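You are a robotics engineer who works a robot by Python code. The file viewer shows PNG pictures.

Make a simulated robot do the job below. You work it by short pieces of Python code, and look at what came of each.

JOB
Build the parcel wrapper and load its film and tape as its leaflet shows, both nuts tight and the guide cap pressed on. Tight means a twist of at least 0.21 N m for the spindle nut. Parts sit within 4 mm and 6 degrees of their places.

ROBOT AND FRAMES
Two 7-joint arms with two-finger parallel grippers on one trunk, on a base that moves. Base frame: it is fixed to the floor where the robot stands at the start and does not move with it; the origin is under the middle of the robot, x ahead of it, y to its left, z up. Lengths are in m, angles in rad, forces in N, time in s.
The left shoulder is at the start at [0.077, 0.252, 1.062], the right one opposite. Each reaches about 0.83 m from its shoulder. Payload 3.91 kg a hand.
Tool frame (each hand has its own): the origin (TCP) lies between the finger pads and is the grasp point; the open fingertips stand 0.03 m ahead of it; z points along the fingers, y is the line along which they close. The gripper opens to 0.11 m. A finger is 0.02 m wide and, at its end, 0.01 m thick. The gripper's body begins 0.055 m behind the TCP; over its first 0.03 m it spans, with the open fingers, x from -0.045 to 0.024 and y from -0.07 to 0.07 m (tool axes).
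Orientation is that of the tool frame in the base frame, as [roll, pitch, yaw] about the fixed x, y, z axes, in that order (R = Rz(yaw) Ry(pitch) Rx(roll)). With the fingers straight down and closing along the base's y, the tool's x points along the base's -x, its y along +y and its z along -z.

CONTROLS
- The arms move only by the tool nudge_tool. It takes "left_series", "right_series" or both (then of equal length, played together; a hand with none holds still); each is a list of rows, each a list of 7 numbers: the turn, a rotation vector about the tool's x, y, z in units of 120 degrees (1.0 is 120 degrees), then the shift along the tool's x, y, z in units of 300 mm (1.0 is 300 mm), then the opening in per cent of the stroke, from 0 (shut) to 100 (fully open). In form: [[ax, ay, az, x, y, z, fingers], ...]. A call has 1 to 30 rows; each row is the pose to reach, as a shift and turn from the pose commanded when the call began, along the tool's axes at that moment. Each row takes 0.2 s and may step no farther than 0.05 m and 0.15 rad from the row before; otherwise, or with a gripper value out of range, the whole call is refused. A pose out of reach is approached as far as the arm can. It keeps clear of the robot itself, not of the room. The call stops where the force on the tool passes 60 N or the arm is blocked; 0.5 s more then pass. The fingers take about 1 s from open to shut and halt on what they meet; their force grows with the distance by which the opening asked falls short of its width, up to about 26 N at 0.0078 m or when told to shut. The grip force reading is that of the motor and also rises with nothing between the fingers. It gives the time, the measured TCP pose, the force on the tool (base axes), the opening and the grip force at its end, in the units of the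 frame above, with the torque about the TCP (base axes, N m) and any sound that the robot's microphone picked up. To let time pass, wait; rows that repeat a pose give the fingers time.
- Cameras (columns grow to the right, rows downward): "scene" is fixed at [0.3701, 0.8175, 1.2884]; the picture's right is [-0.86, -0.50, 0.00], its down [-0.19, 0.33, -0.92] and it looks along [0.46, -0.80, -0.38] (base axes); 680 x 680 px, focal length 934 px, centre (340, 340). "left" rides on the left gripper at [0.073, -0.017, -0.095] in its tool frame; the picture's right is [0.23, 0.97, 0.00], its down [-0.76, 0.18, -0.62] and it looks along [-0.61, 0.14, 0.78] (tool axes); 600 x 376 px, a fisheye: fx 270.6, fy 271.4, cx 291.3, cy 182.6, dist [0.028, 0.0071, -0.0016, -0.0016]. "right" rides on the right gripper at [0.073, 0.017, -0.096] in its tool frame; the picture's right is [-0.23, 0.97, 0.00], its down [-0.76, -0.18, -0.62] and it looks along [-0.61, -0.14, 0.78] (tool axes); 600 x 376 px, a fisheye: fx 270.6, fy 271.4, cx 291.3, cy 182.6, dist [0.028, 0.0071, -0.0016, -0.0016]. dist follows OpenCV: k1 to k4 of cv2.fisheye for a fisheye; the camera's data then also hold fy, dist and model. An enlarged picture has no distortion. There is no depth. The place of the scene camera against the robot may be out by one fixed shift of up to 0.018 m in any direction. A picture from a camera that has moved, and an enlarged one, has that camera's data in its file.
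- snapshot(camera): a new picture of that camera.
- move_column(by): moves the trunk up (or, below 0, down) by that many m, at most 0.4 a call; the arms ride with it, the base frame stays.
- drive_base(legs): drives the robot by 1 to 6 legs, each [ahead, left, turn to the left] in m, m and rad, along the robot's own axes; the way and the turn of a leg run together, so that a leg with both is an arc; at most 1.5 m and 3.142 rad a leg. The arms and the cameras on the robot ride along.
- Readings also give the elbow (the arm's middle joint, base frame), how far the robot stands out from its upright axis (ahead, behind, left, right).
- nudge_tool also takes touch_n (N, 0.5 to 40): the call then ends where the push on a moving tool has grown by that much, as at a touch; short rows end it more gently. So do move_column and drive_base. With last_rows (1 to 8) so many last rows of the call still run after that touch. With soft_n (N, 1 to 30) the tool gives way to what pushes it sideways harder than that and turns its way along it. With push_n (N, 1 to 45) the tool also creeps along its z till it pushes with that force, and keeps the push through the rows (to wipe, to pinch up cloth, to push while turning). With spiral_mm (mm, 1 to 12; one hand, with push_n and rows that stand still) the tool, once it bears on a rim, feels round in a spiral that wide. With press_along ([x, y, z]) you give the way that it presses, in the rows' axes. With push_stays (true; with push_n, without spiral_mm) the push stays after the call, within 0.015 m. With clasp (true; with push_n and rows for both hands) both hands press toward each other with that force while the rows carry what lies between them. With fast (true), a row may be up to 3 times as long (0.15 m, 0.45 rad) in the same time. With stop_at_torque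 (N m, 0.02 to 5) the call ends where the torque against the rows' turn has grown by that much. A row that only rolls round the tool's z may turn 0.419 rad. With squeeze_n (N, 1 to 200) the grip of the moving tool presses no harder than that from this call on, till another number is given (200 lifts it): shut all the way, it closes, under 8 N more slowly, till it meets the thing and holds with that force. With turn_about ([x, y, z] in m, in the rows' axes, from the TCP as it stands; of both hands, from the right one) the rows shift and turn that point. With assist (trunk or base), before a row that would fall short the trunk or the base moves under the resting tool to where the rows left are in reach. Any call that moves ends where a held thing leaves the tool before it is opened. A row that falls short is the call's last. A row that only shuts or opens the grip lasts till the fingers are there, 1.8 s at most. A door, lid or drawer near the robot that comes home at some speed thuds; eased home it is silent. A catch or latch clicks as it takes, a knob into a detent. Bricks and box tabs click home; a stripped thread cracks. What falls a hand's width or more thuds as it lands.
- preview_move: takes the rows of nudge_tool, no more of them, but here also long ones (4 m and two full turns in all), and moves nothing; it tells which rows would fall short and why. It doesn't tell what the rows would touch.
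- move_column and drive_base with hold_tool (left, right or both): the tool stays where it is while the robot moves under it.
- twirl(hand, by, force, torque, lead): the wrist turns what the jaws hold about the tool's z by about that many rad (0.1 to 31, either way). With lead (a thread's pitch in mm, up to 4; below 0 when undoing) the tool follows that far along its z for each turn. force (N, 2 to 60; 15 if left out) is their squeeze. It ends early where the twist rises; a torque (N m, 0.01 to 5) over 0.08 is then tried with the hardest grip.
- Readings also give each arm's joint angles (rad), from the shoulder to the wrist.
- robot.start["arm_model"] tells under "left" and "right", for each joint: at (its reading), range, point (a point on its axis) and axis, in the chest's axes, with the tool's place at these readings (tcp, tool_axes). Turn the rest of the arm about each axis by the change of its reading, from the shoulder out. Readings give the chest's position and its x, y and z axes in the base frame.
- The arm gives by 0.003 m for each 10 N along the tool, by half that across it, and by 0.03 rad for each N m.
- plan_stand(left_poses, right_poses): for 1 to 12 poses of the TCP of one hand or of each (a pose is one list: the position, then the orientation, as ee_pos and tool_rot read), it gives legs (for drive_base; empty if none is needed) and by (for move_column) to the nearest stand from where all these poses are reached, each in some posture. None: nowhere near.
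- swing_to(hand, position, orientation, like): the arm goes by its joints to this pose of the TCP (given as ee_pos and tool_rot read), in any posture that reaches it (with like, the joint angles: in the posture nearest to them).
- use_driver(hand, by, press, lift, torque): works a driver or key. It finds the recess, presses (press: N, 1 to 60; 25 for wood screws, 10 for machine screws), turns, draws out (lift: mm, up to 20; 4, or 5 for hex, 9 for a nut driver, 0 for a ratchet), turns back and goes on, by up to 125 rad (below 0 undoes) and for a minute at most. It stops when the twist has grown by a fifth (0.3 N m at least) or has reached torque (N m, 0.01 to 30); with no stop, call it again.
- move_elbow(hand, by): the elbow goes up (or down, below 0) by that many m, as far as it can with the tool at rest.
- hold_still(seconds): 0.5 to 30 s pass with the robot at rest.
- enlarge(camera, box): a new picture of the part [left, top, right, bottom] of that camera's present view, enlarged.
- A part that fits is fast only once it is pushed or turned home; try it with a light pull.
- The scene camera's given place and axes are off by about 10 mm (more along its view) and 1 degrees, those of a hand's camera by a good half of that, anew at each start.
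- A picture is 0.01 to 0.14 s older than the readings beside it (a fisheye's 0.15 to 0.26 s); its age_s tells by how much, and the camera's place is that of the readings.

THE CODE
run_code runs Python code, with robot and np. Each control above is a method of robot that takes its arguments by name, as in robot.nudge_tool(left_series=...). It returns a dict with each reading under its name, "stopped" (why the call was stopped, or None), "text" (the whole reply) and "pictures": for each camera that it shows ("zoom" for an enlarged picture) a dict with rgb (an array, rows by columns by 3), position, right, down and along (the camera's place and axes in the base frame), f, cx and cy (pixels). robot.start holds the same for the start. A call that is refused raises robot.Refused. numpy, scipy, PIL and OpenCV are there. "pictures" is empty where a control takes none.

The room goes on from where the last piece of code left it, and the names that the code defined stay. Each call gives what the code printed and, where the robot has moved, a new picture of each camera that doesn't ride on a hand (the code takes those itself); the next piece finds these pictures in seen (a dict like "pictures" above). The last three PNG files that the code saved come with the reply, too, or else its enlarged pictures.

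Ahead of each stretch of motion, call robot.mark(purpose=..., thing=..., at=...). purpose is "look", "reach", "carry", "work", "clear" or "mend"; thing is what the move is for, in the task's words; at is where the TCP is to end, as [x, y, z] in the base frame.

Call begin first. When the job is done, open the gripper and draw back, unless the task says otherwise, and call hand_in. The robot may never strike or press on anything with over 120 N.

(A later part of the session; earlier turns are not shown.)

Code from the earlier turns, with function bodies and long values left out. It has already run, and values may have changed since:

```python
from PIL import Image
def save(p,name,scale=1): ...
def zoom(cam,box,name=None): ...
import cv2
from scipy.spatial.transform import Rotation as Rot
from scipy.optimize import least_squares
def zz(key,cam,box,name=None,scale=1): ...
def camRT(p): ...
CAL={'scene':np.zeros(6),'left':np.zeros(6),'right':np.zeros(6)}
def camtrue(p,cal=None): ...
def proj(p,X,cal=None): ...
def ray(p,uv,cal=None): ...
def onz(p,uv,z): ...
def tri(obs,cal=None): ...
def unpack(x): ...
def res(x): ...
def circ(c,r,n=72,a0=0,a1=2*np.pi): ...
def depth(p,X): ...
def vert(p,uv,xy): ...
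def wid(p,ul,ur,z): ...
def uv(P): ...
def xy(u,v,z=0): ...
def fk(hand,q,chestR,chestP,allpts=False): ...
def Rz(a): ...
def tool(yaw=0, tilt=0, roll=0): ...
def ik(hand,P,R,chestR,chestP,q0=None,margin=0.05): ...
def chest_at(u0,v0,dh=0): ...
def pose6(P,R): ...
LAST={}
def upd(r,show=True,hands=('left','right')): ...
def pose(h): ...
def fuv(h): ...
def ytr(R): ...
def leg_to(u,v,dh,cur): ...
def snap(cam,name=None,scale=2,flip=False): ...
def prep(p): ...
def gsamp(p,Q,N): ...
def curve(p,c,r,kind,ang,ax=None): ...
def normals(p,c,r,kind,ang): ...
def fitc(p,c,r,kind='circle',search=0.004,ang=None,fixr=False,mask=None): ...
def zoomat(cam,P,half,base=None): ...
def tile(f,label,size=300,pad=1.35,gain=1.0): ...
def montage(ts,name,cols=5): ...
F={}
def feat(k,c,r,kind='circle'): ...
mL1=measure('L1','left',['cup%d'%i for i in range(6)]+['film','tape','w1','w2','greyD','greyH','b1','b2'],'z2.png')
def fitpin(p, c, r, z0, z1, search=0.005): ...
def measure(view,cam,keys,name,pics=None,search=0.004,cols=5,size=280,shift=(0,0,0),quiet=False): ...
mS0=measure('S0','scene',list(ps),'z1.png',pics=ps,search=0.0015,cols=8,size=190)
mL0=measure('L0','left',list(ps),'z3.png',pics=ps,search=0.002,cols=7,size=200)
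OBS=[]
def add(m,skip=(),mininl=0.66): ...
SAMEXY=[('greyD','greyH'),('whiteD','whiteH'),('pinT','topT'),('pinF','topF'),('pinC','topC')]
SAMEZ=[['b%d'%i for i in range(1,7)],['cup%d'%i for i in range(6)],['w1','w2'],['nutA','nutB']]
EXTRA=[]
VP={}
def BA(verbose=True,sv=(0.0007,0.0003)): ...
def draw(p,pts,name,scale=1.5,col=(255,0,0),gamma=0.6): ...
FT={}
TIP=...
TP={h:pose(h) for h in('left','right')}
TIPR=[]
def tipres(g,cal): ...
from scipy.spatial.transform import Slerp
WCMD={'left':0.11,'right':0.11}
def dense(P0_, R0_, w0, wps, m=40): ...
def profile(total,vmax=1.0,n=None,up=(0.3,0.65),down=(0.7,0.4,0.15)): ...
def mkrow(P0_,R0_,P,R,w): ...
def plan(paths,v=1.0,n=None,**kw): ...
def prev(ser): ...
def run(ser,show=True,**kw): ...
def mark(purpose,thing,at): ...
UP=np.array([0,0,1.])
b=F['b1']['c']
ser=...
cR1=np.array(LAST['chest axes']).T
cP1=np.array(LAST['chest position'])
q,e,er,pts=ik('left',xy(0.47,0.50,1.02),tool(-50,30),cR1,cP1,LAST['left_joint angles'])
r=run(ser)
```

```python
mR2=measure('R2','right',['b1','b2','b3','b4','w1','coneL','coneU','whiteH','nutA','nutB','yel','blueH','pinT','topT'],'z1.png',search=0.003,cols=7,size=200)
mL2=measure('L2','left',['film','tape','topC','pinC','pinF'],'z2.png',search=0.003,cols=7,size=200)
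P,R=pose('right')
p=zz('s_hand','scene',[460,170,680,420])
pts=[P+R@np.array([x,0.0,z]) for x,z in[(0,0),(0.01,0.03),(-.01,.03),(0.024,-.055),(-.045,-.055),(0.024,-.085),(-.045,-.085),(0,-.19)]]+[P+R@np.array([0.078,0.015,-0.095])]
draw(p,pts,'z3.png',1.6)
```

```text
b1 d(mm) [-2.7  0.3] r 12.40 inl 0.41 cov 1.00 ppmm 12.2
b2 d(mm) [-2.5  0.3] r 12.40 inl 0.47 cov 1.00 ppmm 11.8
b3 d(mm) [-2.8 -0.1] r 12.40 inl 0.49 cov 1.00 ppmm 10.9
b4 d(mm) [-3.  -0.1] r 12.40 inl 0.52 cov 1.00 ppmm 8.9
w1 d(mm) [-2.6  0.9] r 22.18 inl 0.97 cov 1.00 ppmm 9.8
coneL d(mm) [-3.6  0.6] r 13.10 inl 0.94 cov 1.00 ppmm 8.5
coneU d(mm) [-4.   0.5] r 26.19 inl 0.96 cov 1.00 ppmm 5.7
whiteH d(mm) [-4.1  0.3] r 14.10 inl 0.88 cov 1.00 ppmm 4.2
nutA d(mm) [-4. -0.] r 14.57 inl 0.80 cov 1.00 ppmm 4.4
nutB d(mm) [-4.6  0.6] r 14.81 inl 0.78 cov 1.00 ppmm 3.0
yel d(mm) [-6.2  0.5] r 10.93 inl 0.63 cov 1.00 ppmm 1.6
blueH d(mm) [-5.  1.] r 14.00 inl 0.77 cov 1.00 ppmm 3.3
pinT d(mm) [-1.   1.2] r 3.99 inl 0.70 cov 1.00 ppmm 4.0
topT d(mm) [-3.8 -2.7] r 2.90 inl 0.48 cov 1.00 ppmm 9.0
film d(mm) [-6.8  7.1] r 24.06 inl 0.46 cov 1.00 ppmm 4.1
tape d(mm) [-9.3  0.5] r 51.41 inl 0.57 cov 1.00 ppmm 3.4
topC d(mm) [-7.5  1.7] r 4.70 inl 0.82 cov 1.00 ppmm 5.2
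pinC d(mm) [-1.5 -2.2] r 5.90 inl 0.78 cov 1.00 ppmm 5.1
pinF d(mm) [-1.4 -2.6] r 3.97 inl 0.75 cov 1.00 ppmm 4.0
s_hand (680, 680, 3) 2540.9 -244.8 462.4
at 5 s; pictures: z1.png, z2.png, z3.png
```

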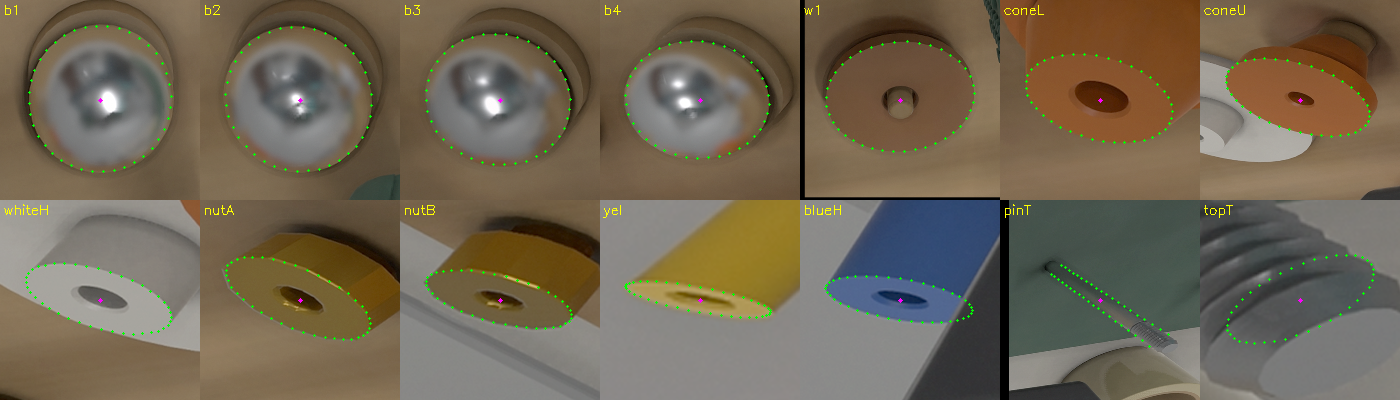

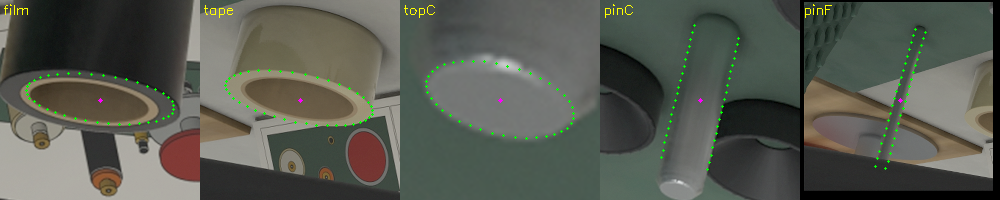

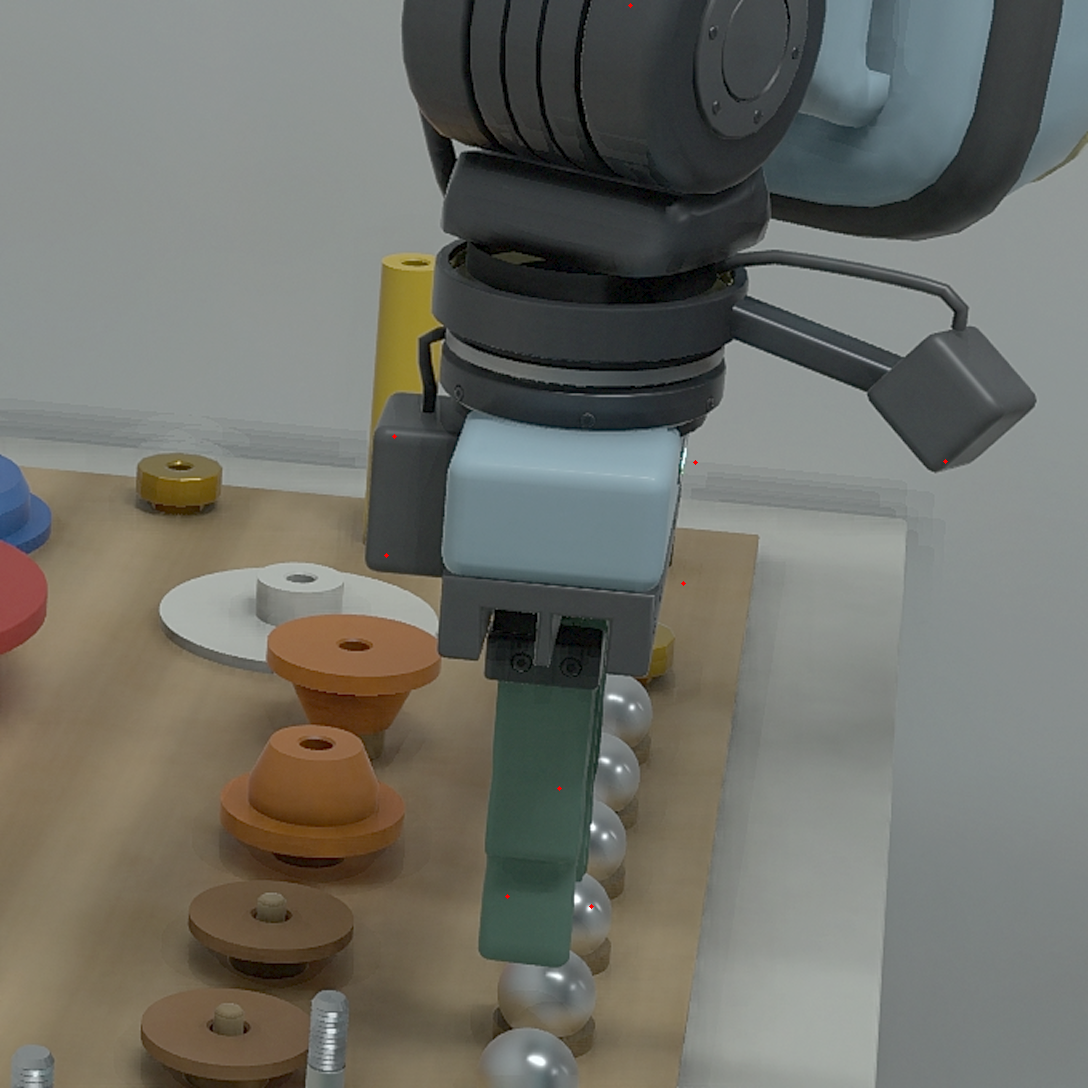

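```python
pics={k:o['p'] for k,o in mR2.items()}
for k in ['b1','b2','b3','b4']: F[k]['r']=0.0125
mR2.update(measure('R2','right',['b1','b2','b3','b4'],'z1.png',pics=pics,search=0.0008,shift=xy(-0.0026,0.001)))
mR2.update(measure('R2','right',['topT'],'z2.png',search=0.0015,shift=xy(-0.002,0.0008)))
F['tape']['c']=onz(mL1['tape']['p'],mL1['tape']['uv'],0.8455)
mL2.update(measure('L2','left',['film','tape'],'z3.png',search=0.003,shift=xy(-0.007,0.002)))
add(mR2);add(mL2)
BA(verbose=['b1','w1','coneL','topT','topF','topC','cup0','film','tape'],sv=(0.0007,0.002)); print({k:(v*1000).round(1) for k,v in VP.items()})
for v in VP:
    o=[o for o in OBS if o['view']==v][0]; print(v,'shift uvz',(uv(o['RT'][0]@VP[v][3:])*1000).round(1),'rot',(uv(o['RT'][0]@VP[v][:3])*1000).round(1),o['p'].get('age_s'))
```

```text
b1 d(mm) [-2.3  0.3] r 12.50 inl 0.48 cov 1.00 ppmm 12.1
b2 d(mm) [-2.7  0.2] r 12.50 inl 0.61 cov 1.00 ppmm 11.7
b3 d(mm) [-3.   0.1] r 12.50 inl 0.64 cov 1.00 ppmm 10.9
b4 d(mm) [-3.2 -0. ] r 12.50 inl 0.78 cov 1.00 ppmm 8.8
topT d(mm) [-0.4  1.9] r 2.90 inl 0.68 cov 1.00 ppmm 9.2
film d(mm) [-12.1   8. ] r 22.67 inl 1.00 cov 1.00 ppmm 4.1
tape d(mm) [-9.3  3.5] r 52.12 inl 0.57 cov 1.00 ppmm 3.3
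scene [ -3.8   5.7   8.1 -14.5   1.6   8.8] +- [1.  1.6 1.1 1.8 1.6 2.4]
left [ 6.6  1.  -8.5  0.3  9.2 -2.7] +- [1.6 1.5 1.3 0.3 0.6 1.3]
right [ 7.3  2.7  8.7 -5.3 -6.8  0.3] +- [1.2 1.6 1.3 0.3 0.6 1.3]
rms 0.38 bad []
b1 [-0.2111  0.6039  0.8178] [1.1 1.  1.5] r 12.48 2
w1 [-0.2165  0.679   0.819 ] [1.2 1.  1.5] r 21.94 4
coneL [-0.362   0.6783  0.839 ] [1.3 1.2 1.5] r 12.94 4
topT [-0.0718  0.6386  0.9014] [1.1 0.9 1.4] r 2.89 4
topF [0.0535 0.6787 0.9435] [1.1 1.  1.4] r 2.89 2
topC [0.2146 0.6385 0.8612] [1.1 1.2 1.5] r 4.68 3
cup0 [0.2672 0.6385 0.8096] [1.2 1.3 1.9] r 6.03 1
film [0.2006 0.8046 0.8979] [1.3 1.2 1.5] r 21.92 3
tape [0.0359 0.8124 0.846 ] [ 9.5 14.3 10.4] r 50.52 1
{'L0': array([ 0. ,  0.3, -0.2,  0.4, -0.5,  0.1]), 'L1': array([-0.4, -1. ,  1.1, -0.9, -0.9, -0.7]), 'R0': array([-0.1, -0. , -0. ,  0.1,  1.5, -0.6]), 'R1': array([ 0.2, -0.1,  0.7, -1.2,  0.6, -0.9]), 'L2': array([ 0.6,  0.6, -1.1,  1.5, -2.4,  1.3]), 'R2': array([-0.2,  0.1, -0.8,  1.5, -0.4, -0.4])}
L0 shift uvz [ 0.4 -0.3 -0.4] rot [0.  0.1 0.4] 0.208
L1 shift uvz [-1.1 -0.9  0. ] rot [-0.4 -0.  -1.5] 0.206
R0 shift uvz [-0.2  0.8  1.4] rot [-0.  -0.1  0. ] 0.179
R1 shift uvz [-1.1 -0.4  1.1] rot [ 0.1  0.4 -0.6] 0.178
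L2 shift uvz [ 0.8  1.  -2.8] rot [ 1.  -0.2  0.9] 0.219
R2 shift uvz [ 1.6 -0.2  0. ] rot [-0.1 -0.4  0.7] 0.157
at 5 s; pictures: z1.png, z2.png, z3.png
```

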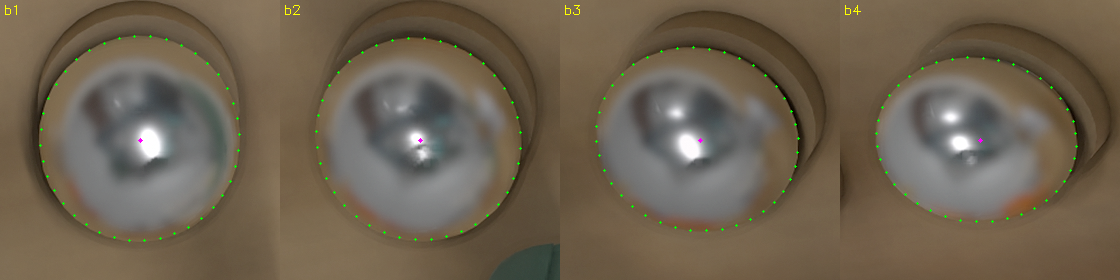

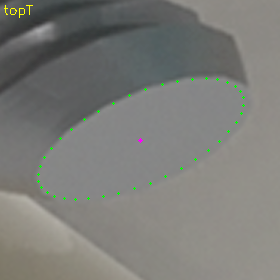

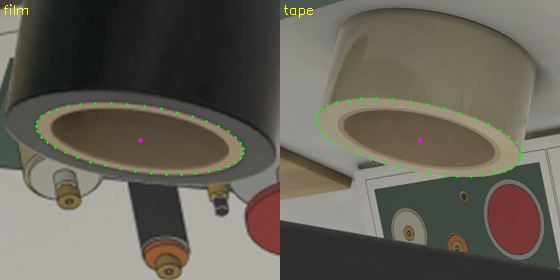

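```python
p_a=mR2['w1']['p']; print(p_a['position'],p_a['along'])
r=upd(robot.hold_still(seconds=0.6)); print(LAST['chest position'],LAST['robot x, y, heading'])
mR3=measure('R3','right',['b4','w1','coneL','coneU','whiteH','nutA','nutB','pinT','topT'],'z1.png',search=0.003,cols=9,size=160,shift=xy(-0.001,0))
print({k:(uv(mR3[k]['c']-onz(mR2[k]['p'],mR2[k]['uv'],mR3[k]['c'][2]))*1000).round(2) for k in mR3 if k!='pinT'})
p_b=mR3['w1']['p']; print(p_b['position'],p_b['along'])
mL3=measure('L3','left',['film','topC','pinC','pinF'],'z2.png',search=0.003,cols=7,size=160,shift=xy(-0.004,0.002))
print({k:(uv(mL3[k]['c']-onz(mL2[k]['p'],mL2[k]['uv'],mL3[k]['c'][2]))*1000).round(2) for k in ['film','topC']})
```

```text
[ 0.562  -0.0731  0.9922] [ 0.6211 -0.0081 -0.7836]
t 5.2 stopped: None
  left uvz [0.4685 0.5    1.0176] ytr [-49.9   30.25  -0.03] F [ 0.5 -0.5 -0.3] M [0.0, 0.0, 0.01] w 0.1101 grip 0.1 q [ 2.28  1.96 -1.16  2.46  2.13 -1.44 -0.28] elb [0.67 0.18 1.06]
  right uvz [-0.2098  0.6034  0.8954] ytr [-0.09 -0.11  0.03] F [-0.5 -0.4  0. ] M [0.01, 0.01, 0.0] w 0.0407 grip 0.1 q [ 2.17  1.25 -1.52  2.28  1.64 -1.63  1.04] elb [-0.46  0.42  1.07]
[0.2429, 0.1561, 1.071] [0.1829, 0.1437, 0.225]
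b4 d(mm) [-1.9  0.1] r 12.50 inl 0.87 cov 1.00 ppmm 8.8
w1 d(mm) [-1.6  0.5] r 22.07 inl 0.97 cov 1.00 ppmm 9.8
coneL d(mm) [-2.   0.2] r 13.03 inl 0.93 cov 1.00 ppmm 8.5
coneU d(mm) [-2.2  0.2] r 26.07 inl 0.97 cov 1.00 ppmm 5.6
whiteH d(mm) [-2.2 -0. ] r 14.03 inl 0.89 cov 1.00 ppmm 4.2
nutA d(mm) [-2.1 -0.1] r 14.49 inl 0.78 cov 1.00 ppmm 4.3
nutB d(mm) [-2.7  0.3] r 14.78 inl 0.79 cov 1.00 ppmm 3.0
pinT d(mm) [-1.3  0.4] r 3.97 inl 0.78 cov 1.00 ppmm 4.0
topT d(mm) [-4.2 -3.5] r 2.90 inl 0.45 cov 1.00 ppmm 9.1
{'b4': array([-0.45,  0.13,  0.  ]), 'w1': array([0.03, 0.33, 0.  ]), 'coneL': array([-0.5 ,  0.29,  0.  ]), 'coneU': array([-0.78,  0.34,  0.  ]), 'whiteH': array([-1.  ,  0.32,  0.  ]), 'nutA': array([-0.93, -0.05,  0.  ]), 'nutB': array([-1.49,  0.67,  0.  ]), 'topT': array([-2.58, -3.95,  0.  ])}
[ 0.5621 -0.0731  0.9924] [ 0.621  -0.0084 -0.7838]
film d(mm) [-7.   4.6] r 22.28 inl 1.00 cov 1.00 ppmm 4.1
topC d(mm) [-7.3  2.5] r 4.70 inl 0.79 cov 1.00 ppmm 5.1
pinC d(mm) [-4.9  0.7] r 5.94 inl 0.80 cov 1.00 ppmm 5.0
pinF d(mm) [-4.6  0.8] r 3.95 inl 0.82 cov 1.00 ppmm 4.0
{'film': array([ 0.95, -1.72,  0.  ]), 'topC': array([-2.01,  0.58,  0.  ])}
at 5 s; pictures: scene, z1.png, z2.png
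```

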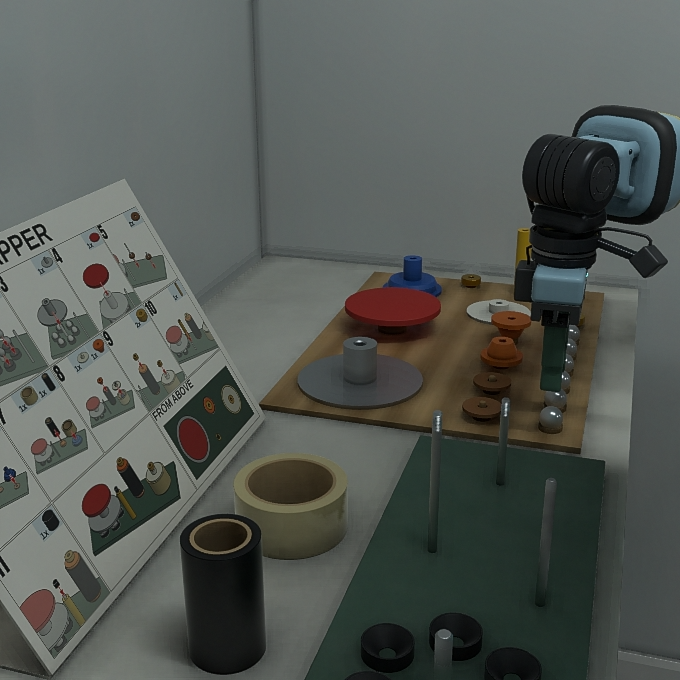

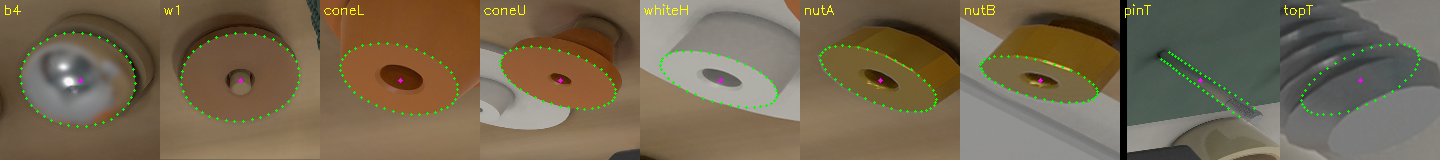

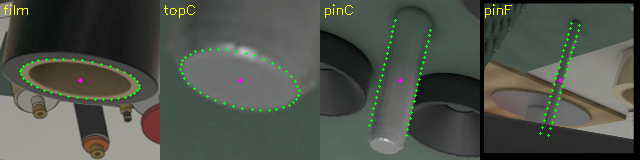

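```python
VINFO={'S0':(0,0.0005,0.0002),'R0':(0,0.0005,0.0003),'L0':(0,0.0005,0.0003),'R1':(1,0.003,0.004),'L1':(1,0.003,0.004),'R2':(1,0.002,0.001),'L2':(1,0.003,0.002),'R3':(1,0.0005,0.0003),'L3':(1,0.0005,0.0003)}
STAND=1; SP={}
def BA(verbose=True,ss=0.003,showv=True):
    ks=[k for k in F if any(o['k']==k for o in OBS)]; vs=sorted({o['view'] for o in OBS}); cams=['scene','left','right']
    for v in vs: VINFO.setdefault(v,(STAND,0.0007,0.0004))
    sts=sorted({VINFO[v][0] for v in vs if not v.startswith('S')}-{STAND})
    n0=18+6*len(vs); n1=n0+6*len(sts)
    ik_={k:n1+3*i for i,k in enumerate(ks)}; iv={v:18+6*i for i,v in enumerate(vs)}
    x0=np.r_[np.concatenate([CAL[c] for c in cams]),np.zeros(n1-18),np.concatenate([F[k]['c'] for k in ks])]
    Rn=np.array([o['RT'][0] for o in OBS]);tn=np.array([o['RT'][1] for o in OBS])
    ic=np.array([6*cams.index(o['p']['cam']) for o in OBS]); ivv=np.array([iv[o['view']] for o in OBS]); ikk=np.array([ik_[o['k']] for o in OBS])
    iss=np.array([n0+6*sts.index(VINFO[o['view']][0]) if VINFO[o['view']][0] in sts and o['p']['cam']!='scene' else -1 for o in OBS])
    pin=np.array([F[o['k']]['kind']=='pin' for o in OBS])
    def nrm(o,q): d=np.array([(q[0]-o['p']['cx'])/o['p']['f'],(q[1]-o['p']['cy'])/o['p']['f'],1]); return d/np.linalg.norm(d)
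    D1=np.array([nrm(o,o['ax'][0] if pn else o['uv']) for o,pn in zip(OBS,pin)]);D2=np.array([nrm(o,o['ax'][1] if pn else o['uv']) for o,pn in zip(OBS,pin)])
    sig=np.array([np.hypot(0.0001,0.3/o['ppm'])*o.get('w',1)*(1.5 if F[o['k']]['kind']!='circle' else 1) for o in OBS])
    a6=np.arange(6); vsig=np.concatenate([[VINFO[v][1]]*3+[VINFO[v][2]]*3 for v in vs]); c0=np.array([0.1,0.1,0.9])
    def res(x):
        d=x[ic[:,None]+a6]+x[ivv[:,None]+a6]; sdl=np.where(iss[:,None]>=0,x[np.maximum(iss,0)[:,None]+a6],0)
        R=Rn@Rot.from_rotvec(d[:,:3]).as_matrix(); t=tn+np.einsum('nij,nj->ni',Rn,d[:,3:])
        Rs=Rot.from_rotvec(sdl[:,:3]).as_matrix(); R=Rs@R; t=np.einsum('nij,nj->ni',Rs,t-c0)+c0+sdl[:,3:]
        X=x[ikk[:,None]+a6[:3]]-t
        d1=np.einsum('nij,nj->ni',R,D1);d2=np.einsum('nij,nj->ni',R,D2)
        def lat(dd): return (X[:,0]*dd[:,1]-X[:,1]*dd[:,0])/np.hypot(dd[:,0],dd[:,1])
        e1=np.cross(d1,R[:,:,0]); e1/=np.linalg.norm(e1,axis=1)[:,None]; e2=np.cross(d1,e1)
        r1=np.where(pin,lat(d1),(X*e1).sum(1)); r2=np.where(pin,lat(d2),(X*e2).sum(1))
        r=[np.c_[r1/sig,r2/sig].ravel(),x[:6]/np.array([.012,.012,.012,.012,.012,.018]),x[6:18]/np.tile([.007]*3+[.005]*3,2),x[18:n0]/vsig,x[n0:n1]/np.tile([1e-4,1e-4,ss,ss,ss,1e-4],len(sts))]
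        g=lambda k:x[ik_[k]:ik_[k]+3]
        for a,b in SAMEXY:
            if a in ik_ and b in ik_: r.append((g(a)-g(b))[:2]/5e-5)
        for grp in SAMEZ:
            gg=[k for k in grp if k in ik_]
            if len(gg)>1: r.append(np.array([g(k)[2]-g(gg[0])[2] for k in gg[1:]])/5e-5)
        r.append((x[n1:]-x0[n1:])/0.02)
        if 'cup0' in ik_ and 'pinC' in ik_:
            r.append((np.mean([g('cup%d'%i) for i in range(6)],0)-g('pinC'))[:2]/1e-4)
        for e in EXTRA: r.append(np.atleast_1d(e(g,{c:x[6*i:6*i+6] for i,c in enumerate(cams)})))
        return np.concatenate(r)
    s=least_squares(res,x0,x_scale=1e-3,loss='soft_l1',f_scale=2.0,max_nfev=30)
    sd=np.sqrt(np.diag(np.linalg.pinv(s.jac.T@s.jac)))
    for i,c in enumerate(cams): CAL[c]=s.x[6*i:6*i+6].copy(); print(c,(CAL[c]*1000).round(1),'+-',(sd[6*i:6*i+6]*1000).round(1))
    rr=s.fun[:2*len(OBS)].reshape(-1,2); print('cost %.1f'%s.cost,'rms',np.sqrt((rr**2).mean()).round(2),'bad',[(o['view'],o['k'],(e*sg*1000).round(1).tolist()) for o,e,sg in zip(OBS,rr,sig) if np.abs(e).max()>3])
    for i,q in enumerate(sts): d=s.x[n0+6*i:n0+6*i+6]; print('stand',q,'yaw mrad %.1f'%(d[2]*1000),'shift',(uv(d[3:])*1000).round(1))
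    for v in vs:
        VP[v]=s.x[iv[v]:iv[v]+6].copy(); o=[o for o in OBS if o['view']==v][0]
        if showv is True or v in showv: print(v,'shift uvz',(uv(o['RT'][0]@VP[v][3:])*1000).round(1),'rot',(uv(o['RT'][0]@VP[v][:3])*1000).round(1))
    for k in ks:
        F[k]['c']=s.x[ik_[k]:ik_[k]+3].copy(); F[k]['sd']=sd[ik_[k]:ik_[k]+3]
    for a,b in SAMEXY:
        if F[a]['kind']=='pin' and b in ik_: F[a]['c'][2]=F[b]['c'][2]
    if verbose:
        for k in (ks if verbose is True else verbose):
            rs=[o['r']*np.linalg.norm(F[k]['c']-o['RT'][1])/np.linalg.norm(o['c']-o['RT'][1]) for o in OBS if o['k']==k]
            print(k,uv(F[k]['c']),(F[k]['sd']*1000).round(1),'r %.2f'%(np.median(rs)*1000),len(rs))
add(mR3);add(mL3)
BA(verbose=['b1','w1','coneL','topT','topF','topC','cup0','film','pad'])
```

```text
scene [ -5.2   6.7   8.1 -13.9  -0.8  12. ] +- [0.9 1.1 1.  0.9 1.1 1.4]
left [ 9.2  1.6 -6.9  0.2  9.4 -2.6] +- [1.4 1.  0.9 0.2 0.6 1.1]
right [ 7.   3.9  9.5 -5.6 -7.   0.2] +- [1.  1.1 1.  0.2 0.6 1. ]
cost 26.2 rms 0.31 bad []
stand 0 yaw mrad 0.6 shift [-1.7  0.9  0. ]
L0 shift uvz [ 0.1 -0.2  0.1] rot [ 0.  -0.1  0.1]
L1 shift uvz [-3.4 -1.4 -0.1] rot [-4.1  0.  -2.2]
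L2 shift uvz [-2.4  1.1 -0.3] rot [ 5.5 -2.6  3.3]
L3 shift uvz [ 0.   0.1 -0.2] rot [-0.   0.3  0. ]
R0 shift uvz [-0.1  0.2  0.2] rot [-0.3  0.  -0.2]
R1 shift uvz [-3.1 -0.4  1.2] rot [ 0.8  1.3 -1.2]
R2 shift uvz [ 0.2 -0.3  0.4] rot [ 0.5 -0.4  0.4]
R3 shift uvz [ 0.1 -0.1 -0.1] rot [ 0.2 -0.1  0.3]
S0 shift uvz [-0.  0. -0.] rot [-0.  0. -0.]
b1 [-0.2124  0.6033  0.8185] [0.6 0.4 1. ] r 12.47 2
w1 [-0.2179  0.6783  0.8197] [0.6 0.3 1. ] r 21.94 5
coneL [-0.363   0.6774  0.8395] [0.7 0.4 1. ] r 12.95 5
topT [-0.0736  0.6381  0.9021] [0.6 0.3 1. ] r 2.89 4
topF [0.0515 0.6782 0.9443] [0.6 0.4 1. ] r 2.88 2
topC [0.2118 0.6382 0.8624] [0.6 0.5 1. ] r 4.67 4
cup0 [0.2639 0.6383 0.8126] [0.7 0.6 1.3] r 5.96 1
film [0.198  0.8043 0.8985] [0.6 0.5 1.1] r 21.98 4
pad [0.052  0.0214 0.0305] [0.1 0.4 1. ] r 18.06 1
at 5 s; pictures: none, as the robot has not moved
```

```python
def addrows(ser,h,ws):
    s=ser[h+'_series']
    for w in ws:
        for k in ser:
            row=list(ser[k][-1])
            if k==h+'_series' and w is not None: row[6]=float(np.clip(w/0.0011,0,100))
            ser[k].append(row)
    return ser
GZ=0.026
b=F['b1']['c']; g=b+UP*GZ
mark('reach','steel ball 1',g)
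ser=addrows(plan({'right':[(g,tool(0),0.036)]},v=0.5),'right',[None,0.020,None])
r=run(ser)
def look(cam,P,half,name=None,pts=(),scale=1.3,gamma=0.7):
    p=zoomat(cam,P,half); return p,draw(p,list(pts),name,scale,gamma=gamma)
def two(P,half,name='z1.png',cams=('right','scene'),pts=()):
    ims=[]
    for c in cams:
        p=zoomat(c,P,half)
        if p is None: continue
        im=draw(p,list(pts),None,700/p['rgb'].shape[1],gamma=0.7); ims.append(cv2.resize(im,(700,700)))
    Image.fromarray(np.hstack(ims)).save(name)
two(b+UP*0.01,0.035)
```

```text
t 7.1 stopped: None
  right uvz [-0.2123  0.6046  0.8451] ytr [ 0.02  0.11 -0.15] F [-0.6 -0.1  0.6] M [-0.01, -0.03, -0.02] w 0.0238 grip 13.1 q [ 2.06  1.26 -1.57  2.28  1.5  -1.53  1.03] elb [-0.46  0.42  1.05]
  >> right joints allow a turn about the tool's z of: [1.92, -4.014]
at 7 s; pictures: scene, z1.png
```

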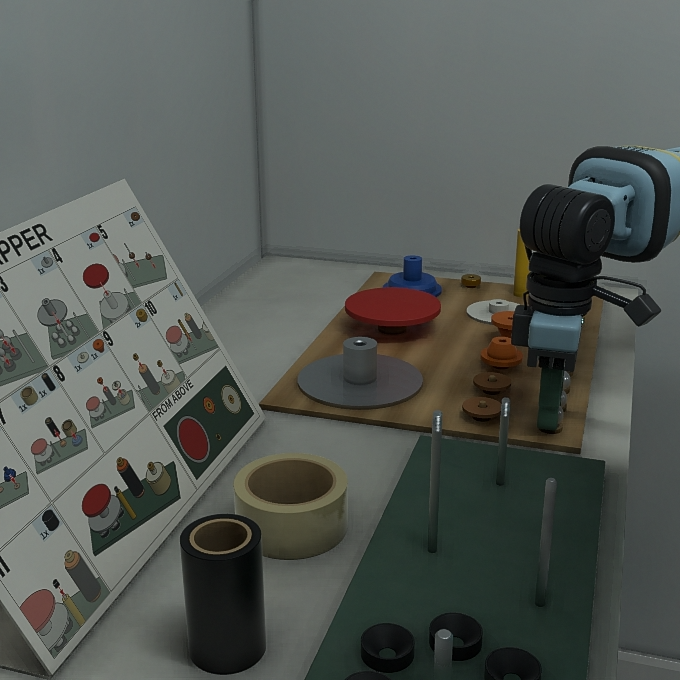

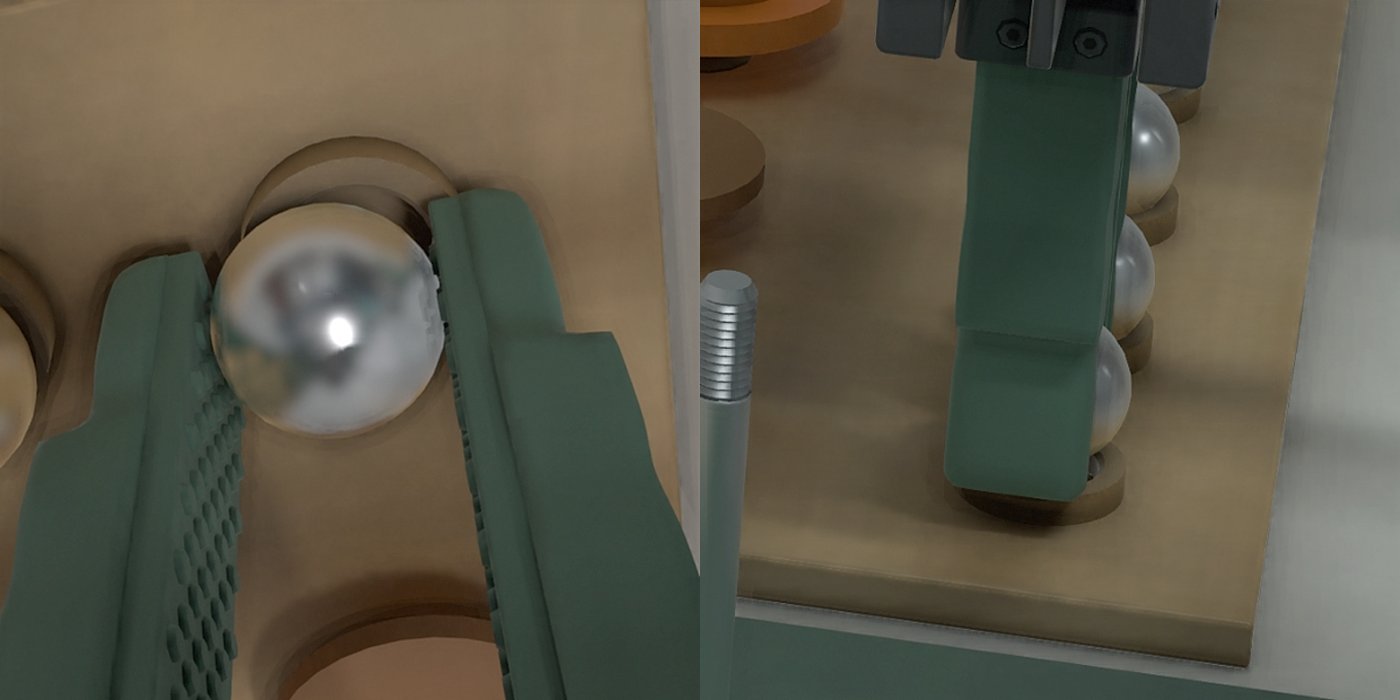

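```python
P,R=pose('right'); c=F['cup0']['c']
wps=[(np.r_[P[:2],1.0],None,None,0.09),(np.r_[c[:2],1.0],None,None,0.07),(np.r_[c[:2],0.885],tool(0),None)]
ser=addrows(plan({'right':wps}),'right',[None,None]); pr=prev(ser)
if 'every row is in reach' in pr['text']:
    mark('carry','steel ball 1',np.r_[c[:2],0.855]); r=run(ser)
    R4=snap('right','z1.png')
```

```text
preview: 20 rows; right hand would fall short: row 15 (row 15: the arm would meet the robot's body; short by 0.023 m and 0.0 rad; another posture of the arm reaches the last pose; with assist the robot looks for a place from which the rows are in reach)
at 7 s; pictures: scene
```

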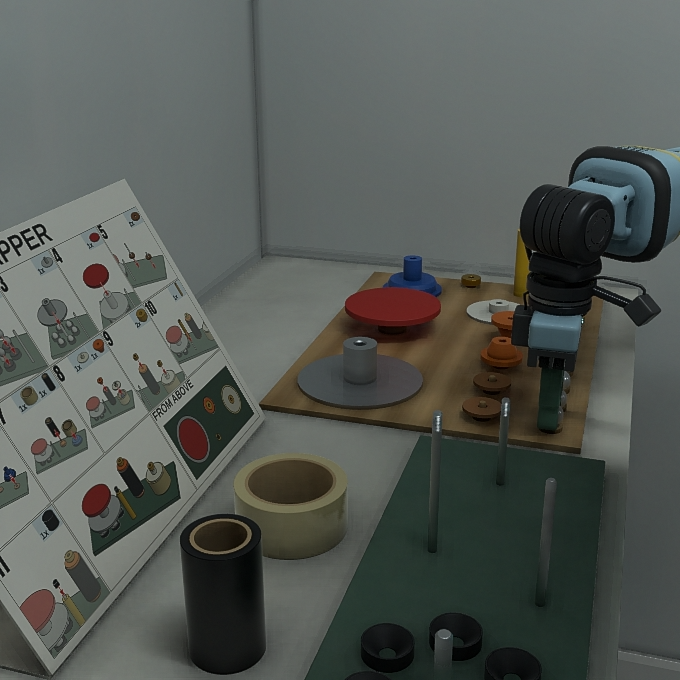

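```python
def tryit(label,wps,h='right'):
    ser=plan({h:wps}); 
    r=robot.preview_move(**ser); n=len(ser[h+'_series']); print(label,n,r['text'][:330])
    import re
    m=re.search(r'row (\d+)',r['text'])
    if m and 'every' not in r['text']:
        P,R=pose(h); row=ser[h+'_series'][int(m.group(1))-1]; print('     at',uv(P+R@np.array(row[3:6])*0.3).round(3))
    return ser,r
for i in range(6):
    c=F['cup%d'%i]['c']
    tryit('cup%d'%i,[(np.r_[P[:2],1.0],None,None,0.09),(np.r_[c[:2],1.0],None,None,0.07),(np.r_[c[:2],0.855],tool(0),None)])
c=F['cup0']['c']
tryit('low',[(np.r_[P[:2],0.99],None,None,0.09),(xy(0.14,0.636,0.99),None,None,0.05),(np.r_[c[:2],0.92],None,None,0.04),(np.r_[c[:2],0.855],tool(0),None)])
tryit('tiltroll',[(np.r_[P[:2],1.0],None,None,0.09),(np.r_[c[:2],1.0],tool(0,0,-10),None,0.07),(np.r_[c[:2],0.855],tool(0,0,-10),None)])
print(uv(tool(0,0,-10)[:,2]))
q,e,er,pts=ik('right',np.r_[c[:2],0.86],tool(0),cR1,cP1,LAST['right_joint angles']); print(q.round(2),e,er,uv(pts[3]),uv(pts[5]))
```

```text
cup0 18 right hand would fall short: row 14 (row 14: the arm would meet the robot's body; short by 0.019 m and 0.0 rad; another posture of the arm reaches the last pose; with assist the robot looks for a place from which the rows are in reach)
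     at [0.26  0.638 0.961]
cup1 18 every row is in reach
cup2 17 every row is in reach
cup3 16 every row is in reach
cup4 17 every row is in reach
cup5 18 every row is in reach
low 17 every row is in reach
tiltroll 18 every row is in reach
[ 0.1736 -0.     -0.9848]
[ 2.09 -0.25 -1.56  1.3   1.52 -1.58  1.55] 3.649941221910589e-07 1.868402368693332e-06 [-0.0428  0.6031  1.0484] [0.2639 0.6383 1.05  ]
at 7 s; pictures: scene
```

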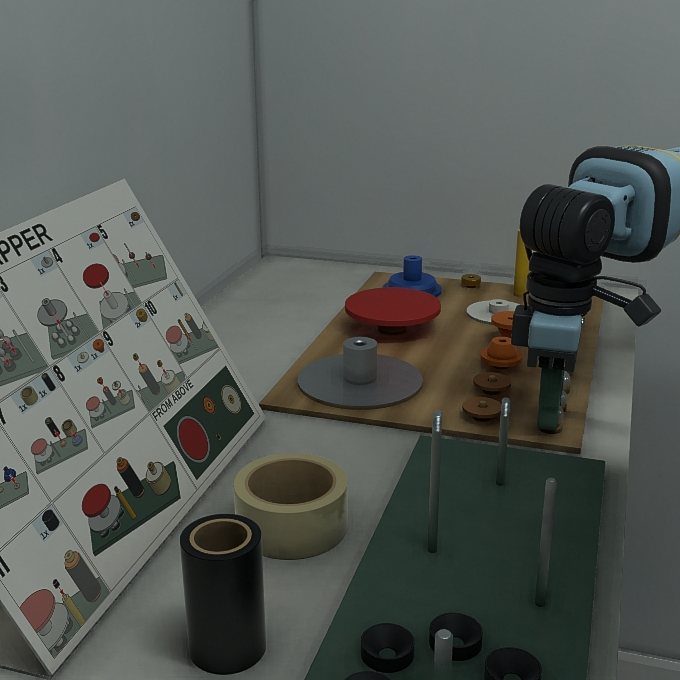

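```python
wps=[(np.r_[P[:2],0.99],None,None,0.09),(xy(0.14,0.636,0.99),None,None,0.05),(np.r_[c[:2],0.92],None,None,0.03),(np.r_[c[:2],0.885],tool(0),None)]
ser=addrows(plan({'right':wps}),'right',[None,None,None]); pr=prev(ser)
if 'every row is in reach' in pr['text']:
    mark('carry','steel ball 1',np.r_[c[:2],0.855]); r=run(ser)
    R4=snap('right','z1.png')
```

```text
preview: 20 rows; every row is in reach
t 11.5 stopped: None
  right uvz [0.2633 0.6365 0.884 ] ytr [0.02 0.06 0.09] F [ 0.8 -0.3 -1.1] M [-0.01, 0.01, -0.02] w 0.0238 grip 12.9 q [ 2.14 -0.25 -1.54  1.31  1.57 -1.6   1.56] elb [-0.04  0.6   1.06]
  >> right joints allow a turn about the tool's z of: [1.396, -4.538]
at 12 s; pictures: scene, z1.png
```

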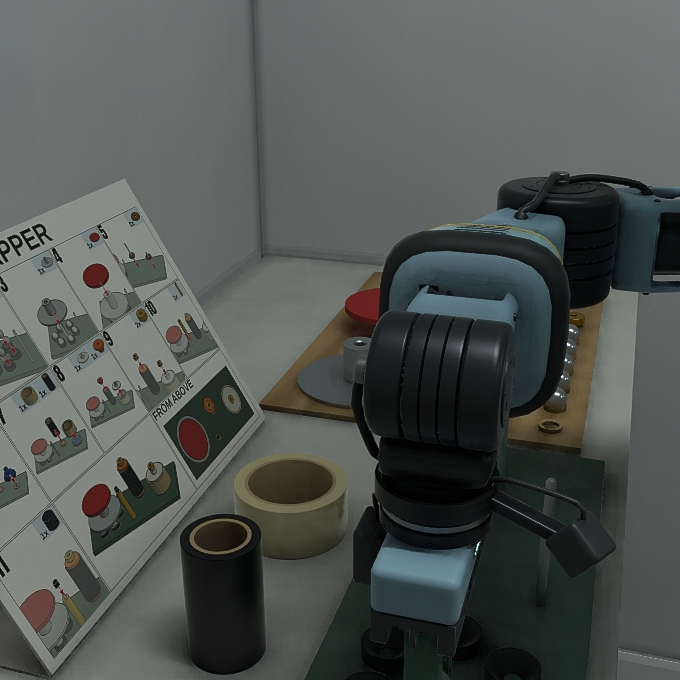

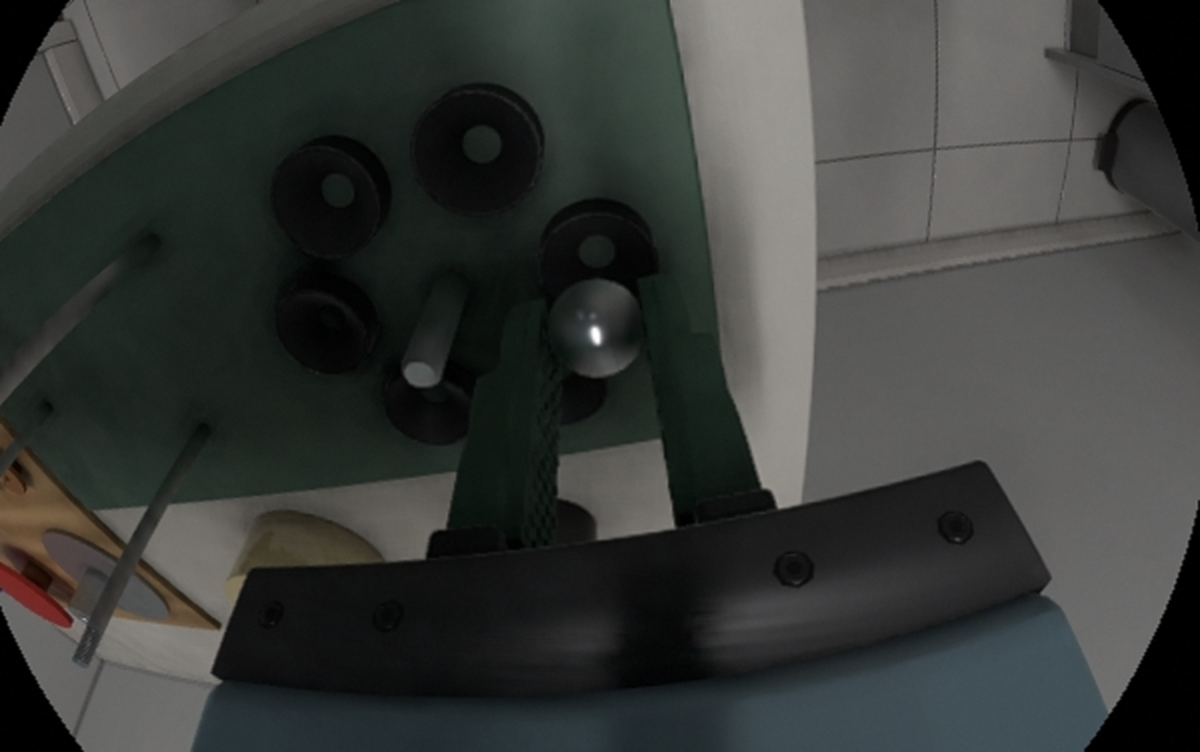

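```python
mR4=measure('R4','right',['cup0','cup3','cup4','cup5','topC','pinC','pinF','pinG'],'z1.png',search=0.003,cols=8,size=190)
for i in (4,5,0): feat('rim%d'%i,np.r_[F['cup%d'%i]['c'][:2],0.8235],0.0182)
m2=measure('R4','right',['rim4','rim5'],'z2.png',search=0.002,size=500)
P,R=pose('right'); feat('held',P+R@np.array([0,0,0.0265]),0.0125,'sphere'); F['held']['fixr']=True
m3=measure('R4','right',['held'],'z3.png',search=0.003)
print(R.T@(m3['held']['c']-P))
```

```text
cup0 d(mm) [ 0.4 -1.7] r 6.11 inl 0.96 cov 1.00 ppmm 12.5
cup3 d(mm) [ 1.2 -1.6] r 5.93 inl 0.78 cov 1.00 ppmm 11.0
cup4 d(mm) [ 1.  -1.4] r 6.10 inl 0.82 cov 1.00 ppmm 12.0
cup5 d(mm) [ 0.5 -1.3] r 5.98 inl 0.85 cov 1.00 ppmm 14.0
topC d(mm) [ 0.7 -1.4] r 4.70 inl 0.33 cov 1.00 ppmm 15.2
pinC d(mm) [-0.4 -0.4] r 6.05 inl 0.70 cov 1.00 ppmm 9.6
pinF d(mm) [-0.4 -0.7] r 3.88 inl 0.73 cov 1.00 ppmm 1.6
pinG d(mm) [-0.2 -1.1] r 3.89 inl 0.42 cov 0.88 ppmm 4.4
rim4 d(mm) [ 0.9 -1.3] r 18.74 inl 0.53 cov 1.00 ppmm 9.5
rim5 d(mm) [ 0.4 -1.3] r 18.35 inl 0.72 cov 1.00 ppmm 10.5
held d(mm) [-0.7  0.2] r 12.50 inl 0.41 cov 1.00 ppmm 15.3
[-0.0002 -0.0007  0.0265]
at 12 s; pictures: z1.png, z2.png, z3.png
```

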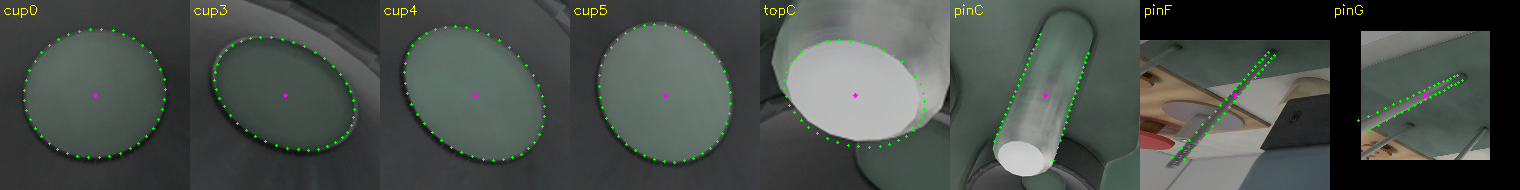

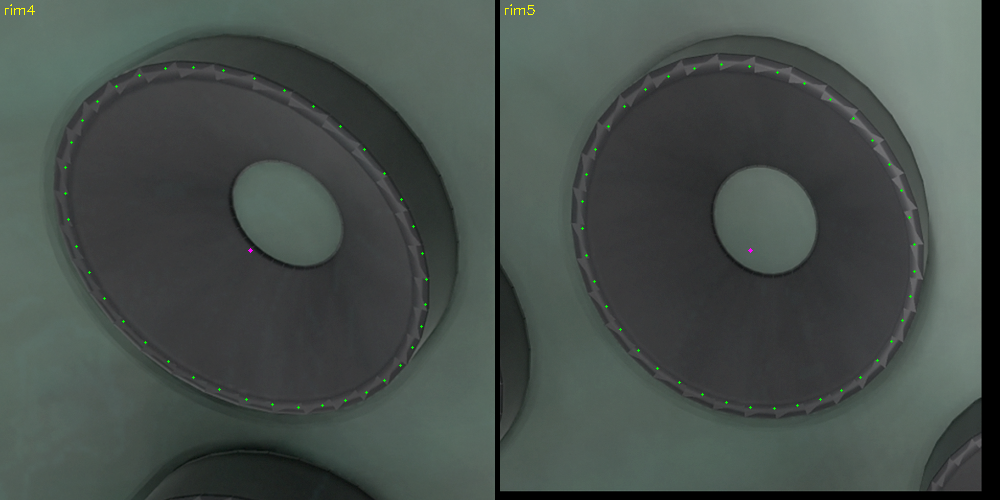

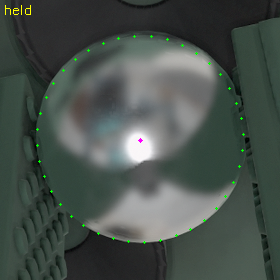

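```python
F['topC']['r']=0.00435; F['topC']['fixr']=False
mR4.update(measure('R4','right',['topC'],'z1.png',pics={'topC':mR4['topC']['p']},search=0.0015))
for m,v,cam in((mL3,'L3','left'),(mL2,'L2','left'),(mL1,'L1','left'),(mL0,'L0','left'),(mS0,'S0','scene')):
    o=m['topC']; sh=onz(o['p'],o['uv'],F['topC']['c'][2])-F['topC']['c']
    m.update(measure(v,cam,['topC'],'z2.png',pics={'topC':o['p']},search=0.0006,shift=sh)); add({'topC':m['topC']})
add(mR4)
BA(verbose=['b2','w1','coneL','topT','topF','topC','cup0','cup3','pinG','pad'],showv=['R3','R4','L3'])
```

```text
topC d(mm) [ 0.7 -1.7] r 4.42 inl 0.92 cov 1.00 ppmm 15.2
topC d(mm) [-0.6  0.2] r 4.69 inl 0.83 cov 1.00 ppmm 5.1
topC d(mm) [ 1.4 -0.3] r 4.74 inl 0.86 cov 1.00 ppmm 5.2
topC d(mm) [ 3.5 -0. ] r 4.44 inl 0.97 cov 1.00 ppmm 7.4
topC d(mm) [ 1.2 -0.6] r 4.87 inl 0.86 cov 1.00 ppmm 2.6
topC d(mm) [0. 0.] r 4.68 inl 0.94 cov 1.00 ppmm 3.9
scene [ -4.8   6.2   7.4 -13.4  -0.4  11.6] +- [0.8 1.  0.9 0.8 1.  1.1]
left [10.1  1.6 -7.5  0.2  9.8 -3. ] +- [1.4 0.9 0.9 0.2 0.5 0.9]
right [ 7.3  3.5  8.7 -5.5 -6.7 -0.2] +- [1.  1.  0.8 0.2 0.6 0.9]
cost 29.9 rms 0.31 bad []
stand 0 yaw mrad 0.9 shift [-1.8  0.7  0. ]
L3 shift uvz [ 0.   0.  -0.3] rot [0.  0.3 0. ]
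R3 shift uvz [ 0.1 -0.3 -0.3] rot [ 0.3 -0.1  0.4]
R4 shift uvz [-0.   0.6  0.4] rot [-0.2 -0.1 -0. ]
b2 [-0.2624  0.6028  0.8188] [0.7 0.4 1. ] r 12.48 2
w1 [-0.2178  0.6781  0.82  ] [0.6 0.3 1. ] r 21.91 5
coneL [-0.3629  0.6773  0.8398] [0.7 0.4 1. ] r 12.94 5
topT [-0.0735  0.6379  0.9022] [0.6 0.3 1. ] r 2.89 4
topF [0.0516 0.6779 0.9444] [0.5 0.3 1. ] r 2.88 2
topC [0.2119 0.6378 0.8624] [0.5 0.3 0.9] r 4.68 6
cup0 [0.2642 0.6378 0.8122] [0.6 0.3 0.9] r 6.06 2
cup3 [0.1599 0.6378 0.8122] [0.5 0.3 0.9] r 6.03 2
pinG [0.0966 0.5828 0.9244] [ 0.6  0.5 20. ] r 3.90 3
pad [0.052  0.0215 0.0301] [0.1 0.3 0.9] r 18.07 1
at 12 s; pictures: z1.png, z2.png
```

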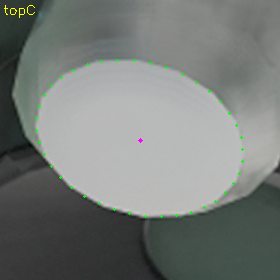

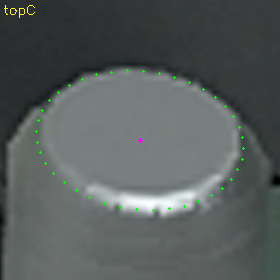

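```python
ZREL=0.856
c=F['cup0']['c']; g=np.r_[c[:2],ZREL]
ser=addrows(plan({'right':[(g,tool(0),None)]},v=0.4),'right',[None,0.036,None])
r=run(ser)
two(np.r_[c[:2],0.83],0.04,cams=('right','left'))
```

```text
t 13.2 stopped: None
  right uvz [0.2638 0.6379 0.8568] ytr [ 0.02 -0.06  0.09] F [-0.3  0.7  0.4] M [-0.02, -0.03, -0.02] w 0.036 grip 0.0 q [ 2.09 -0.25 -1.58  1.3   1.53 -1.57  1.56] elb [-0.04  0.6   1.05]
  >> right joints allow a turn about the tool's z of: [1.396, -4.538]
at 13 s; pictures: scene, z1.png
```

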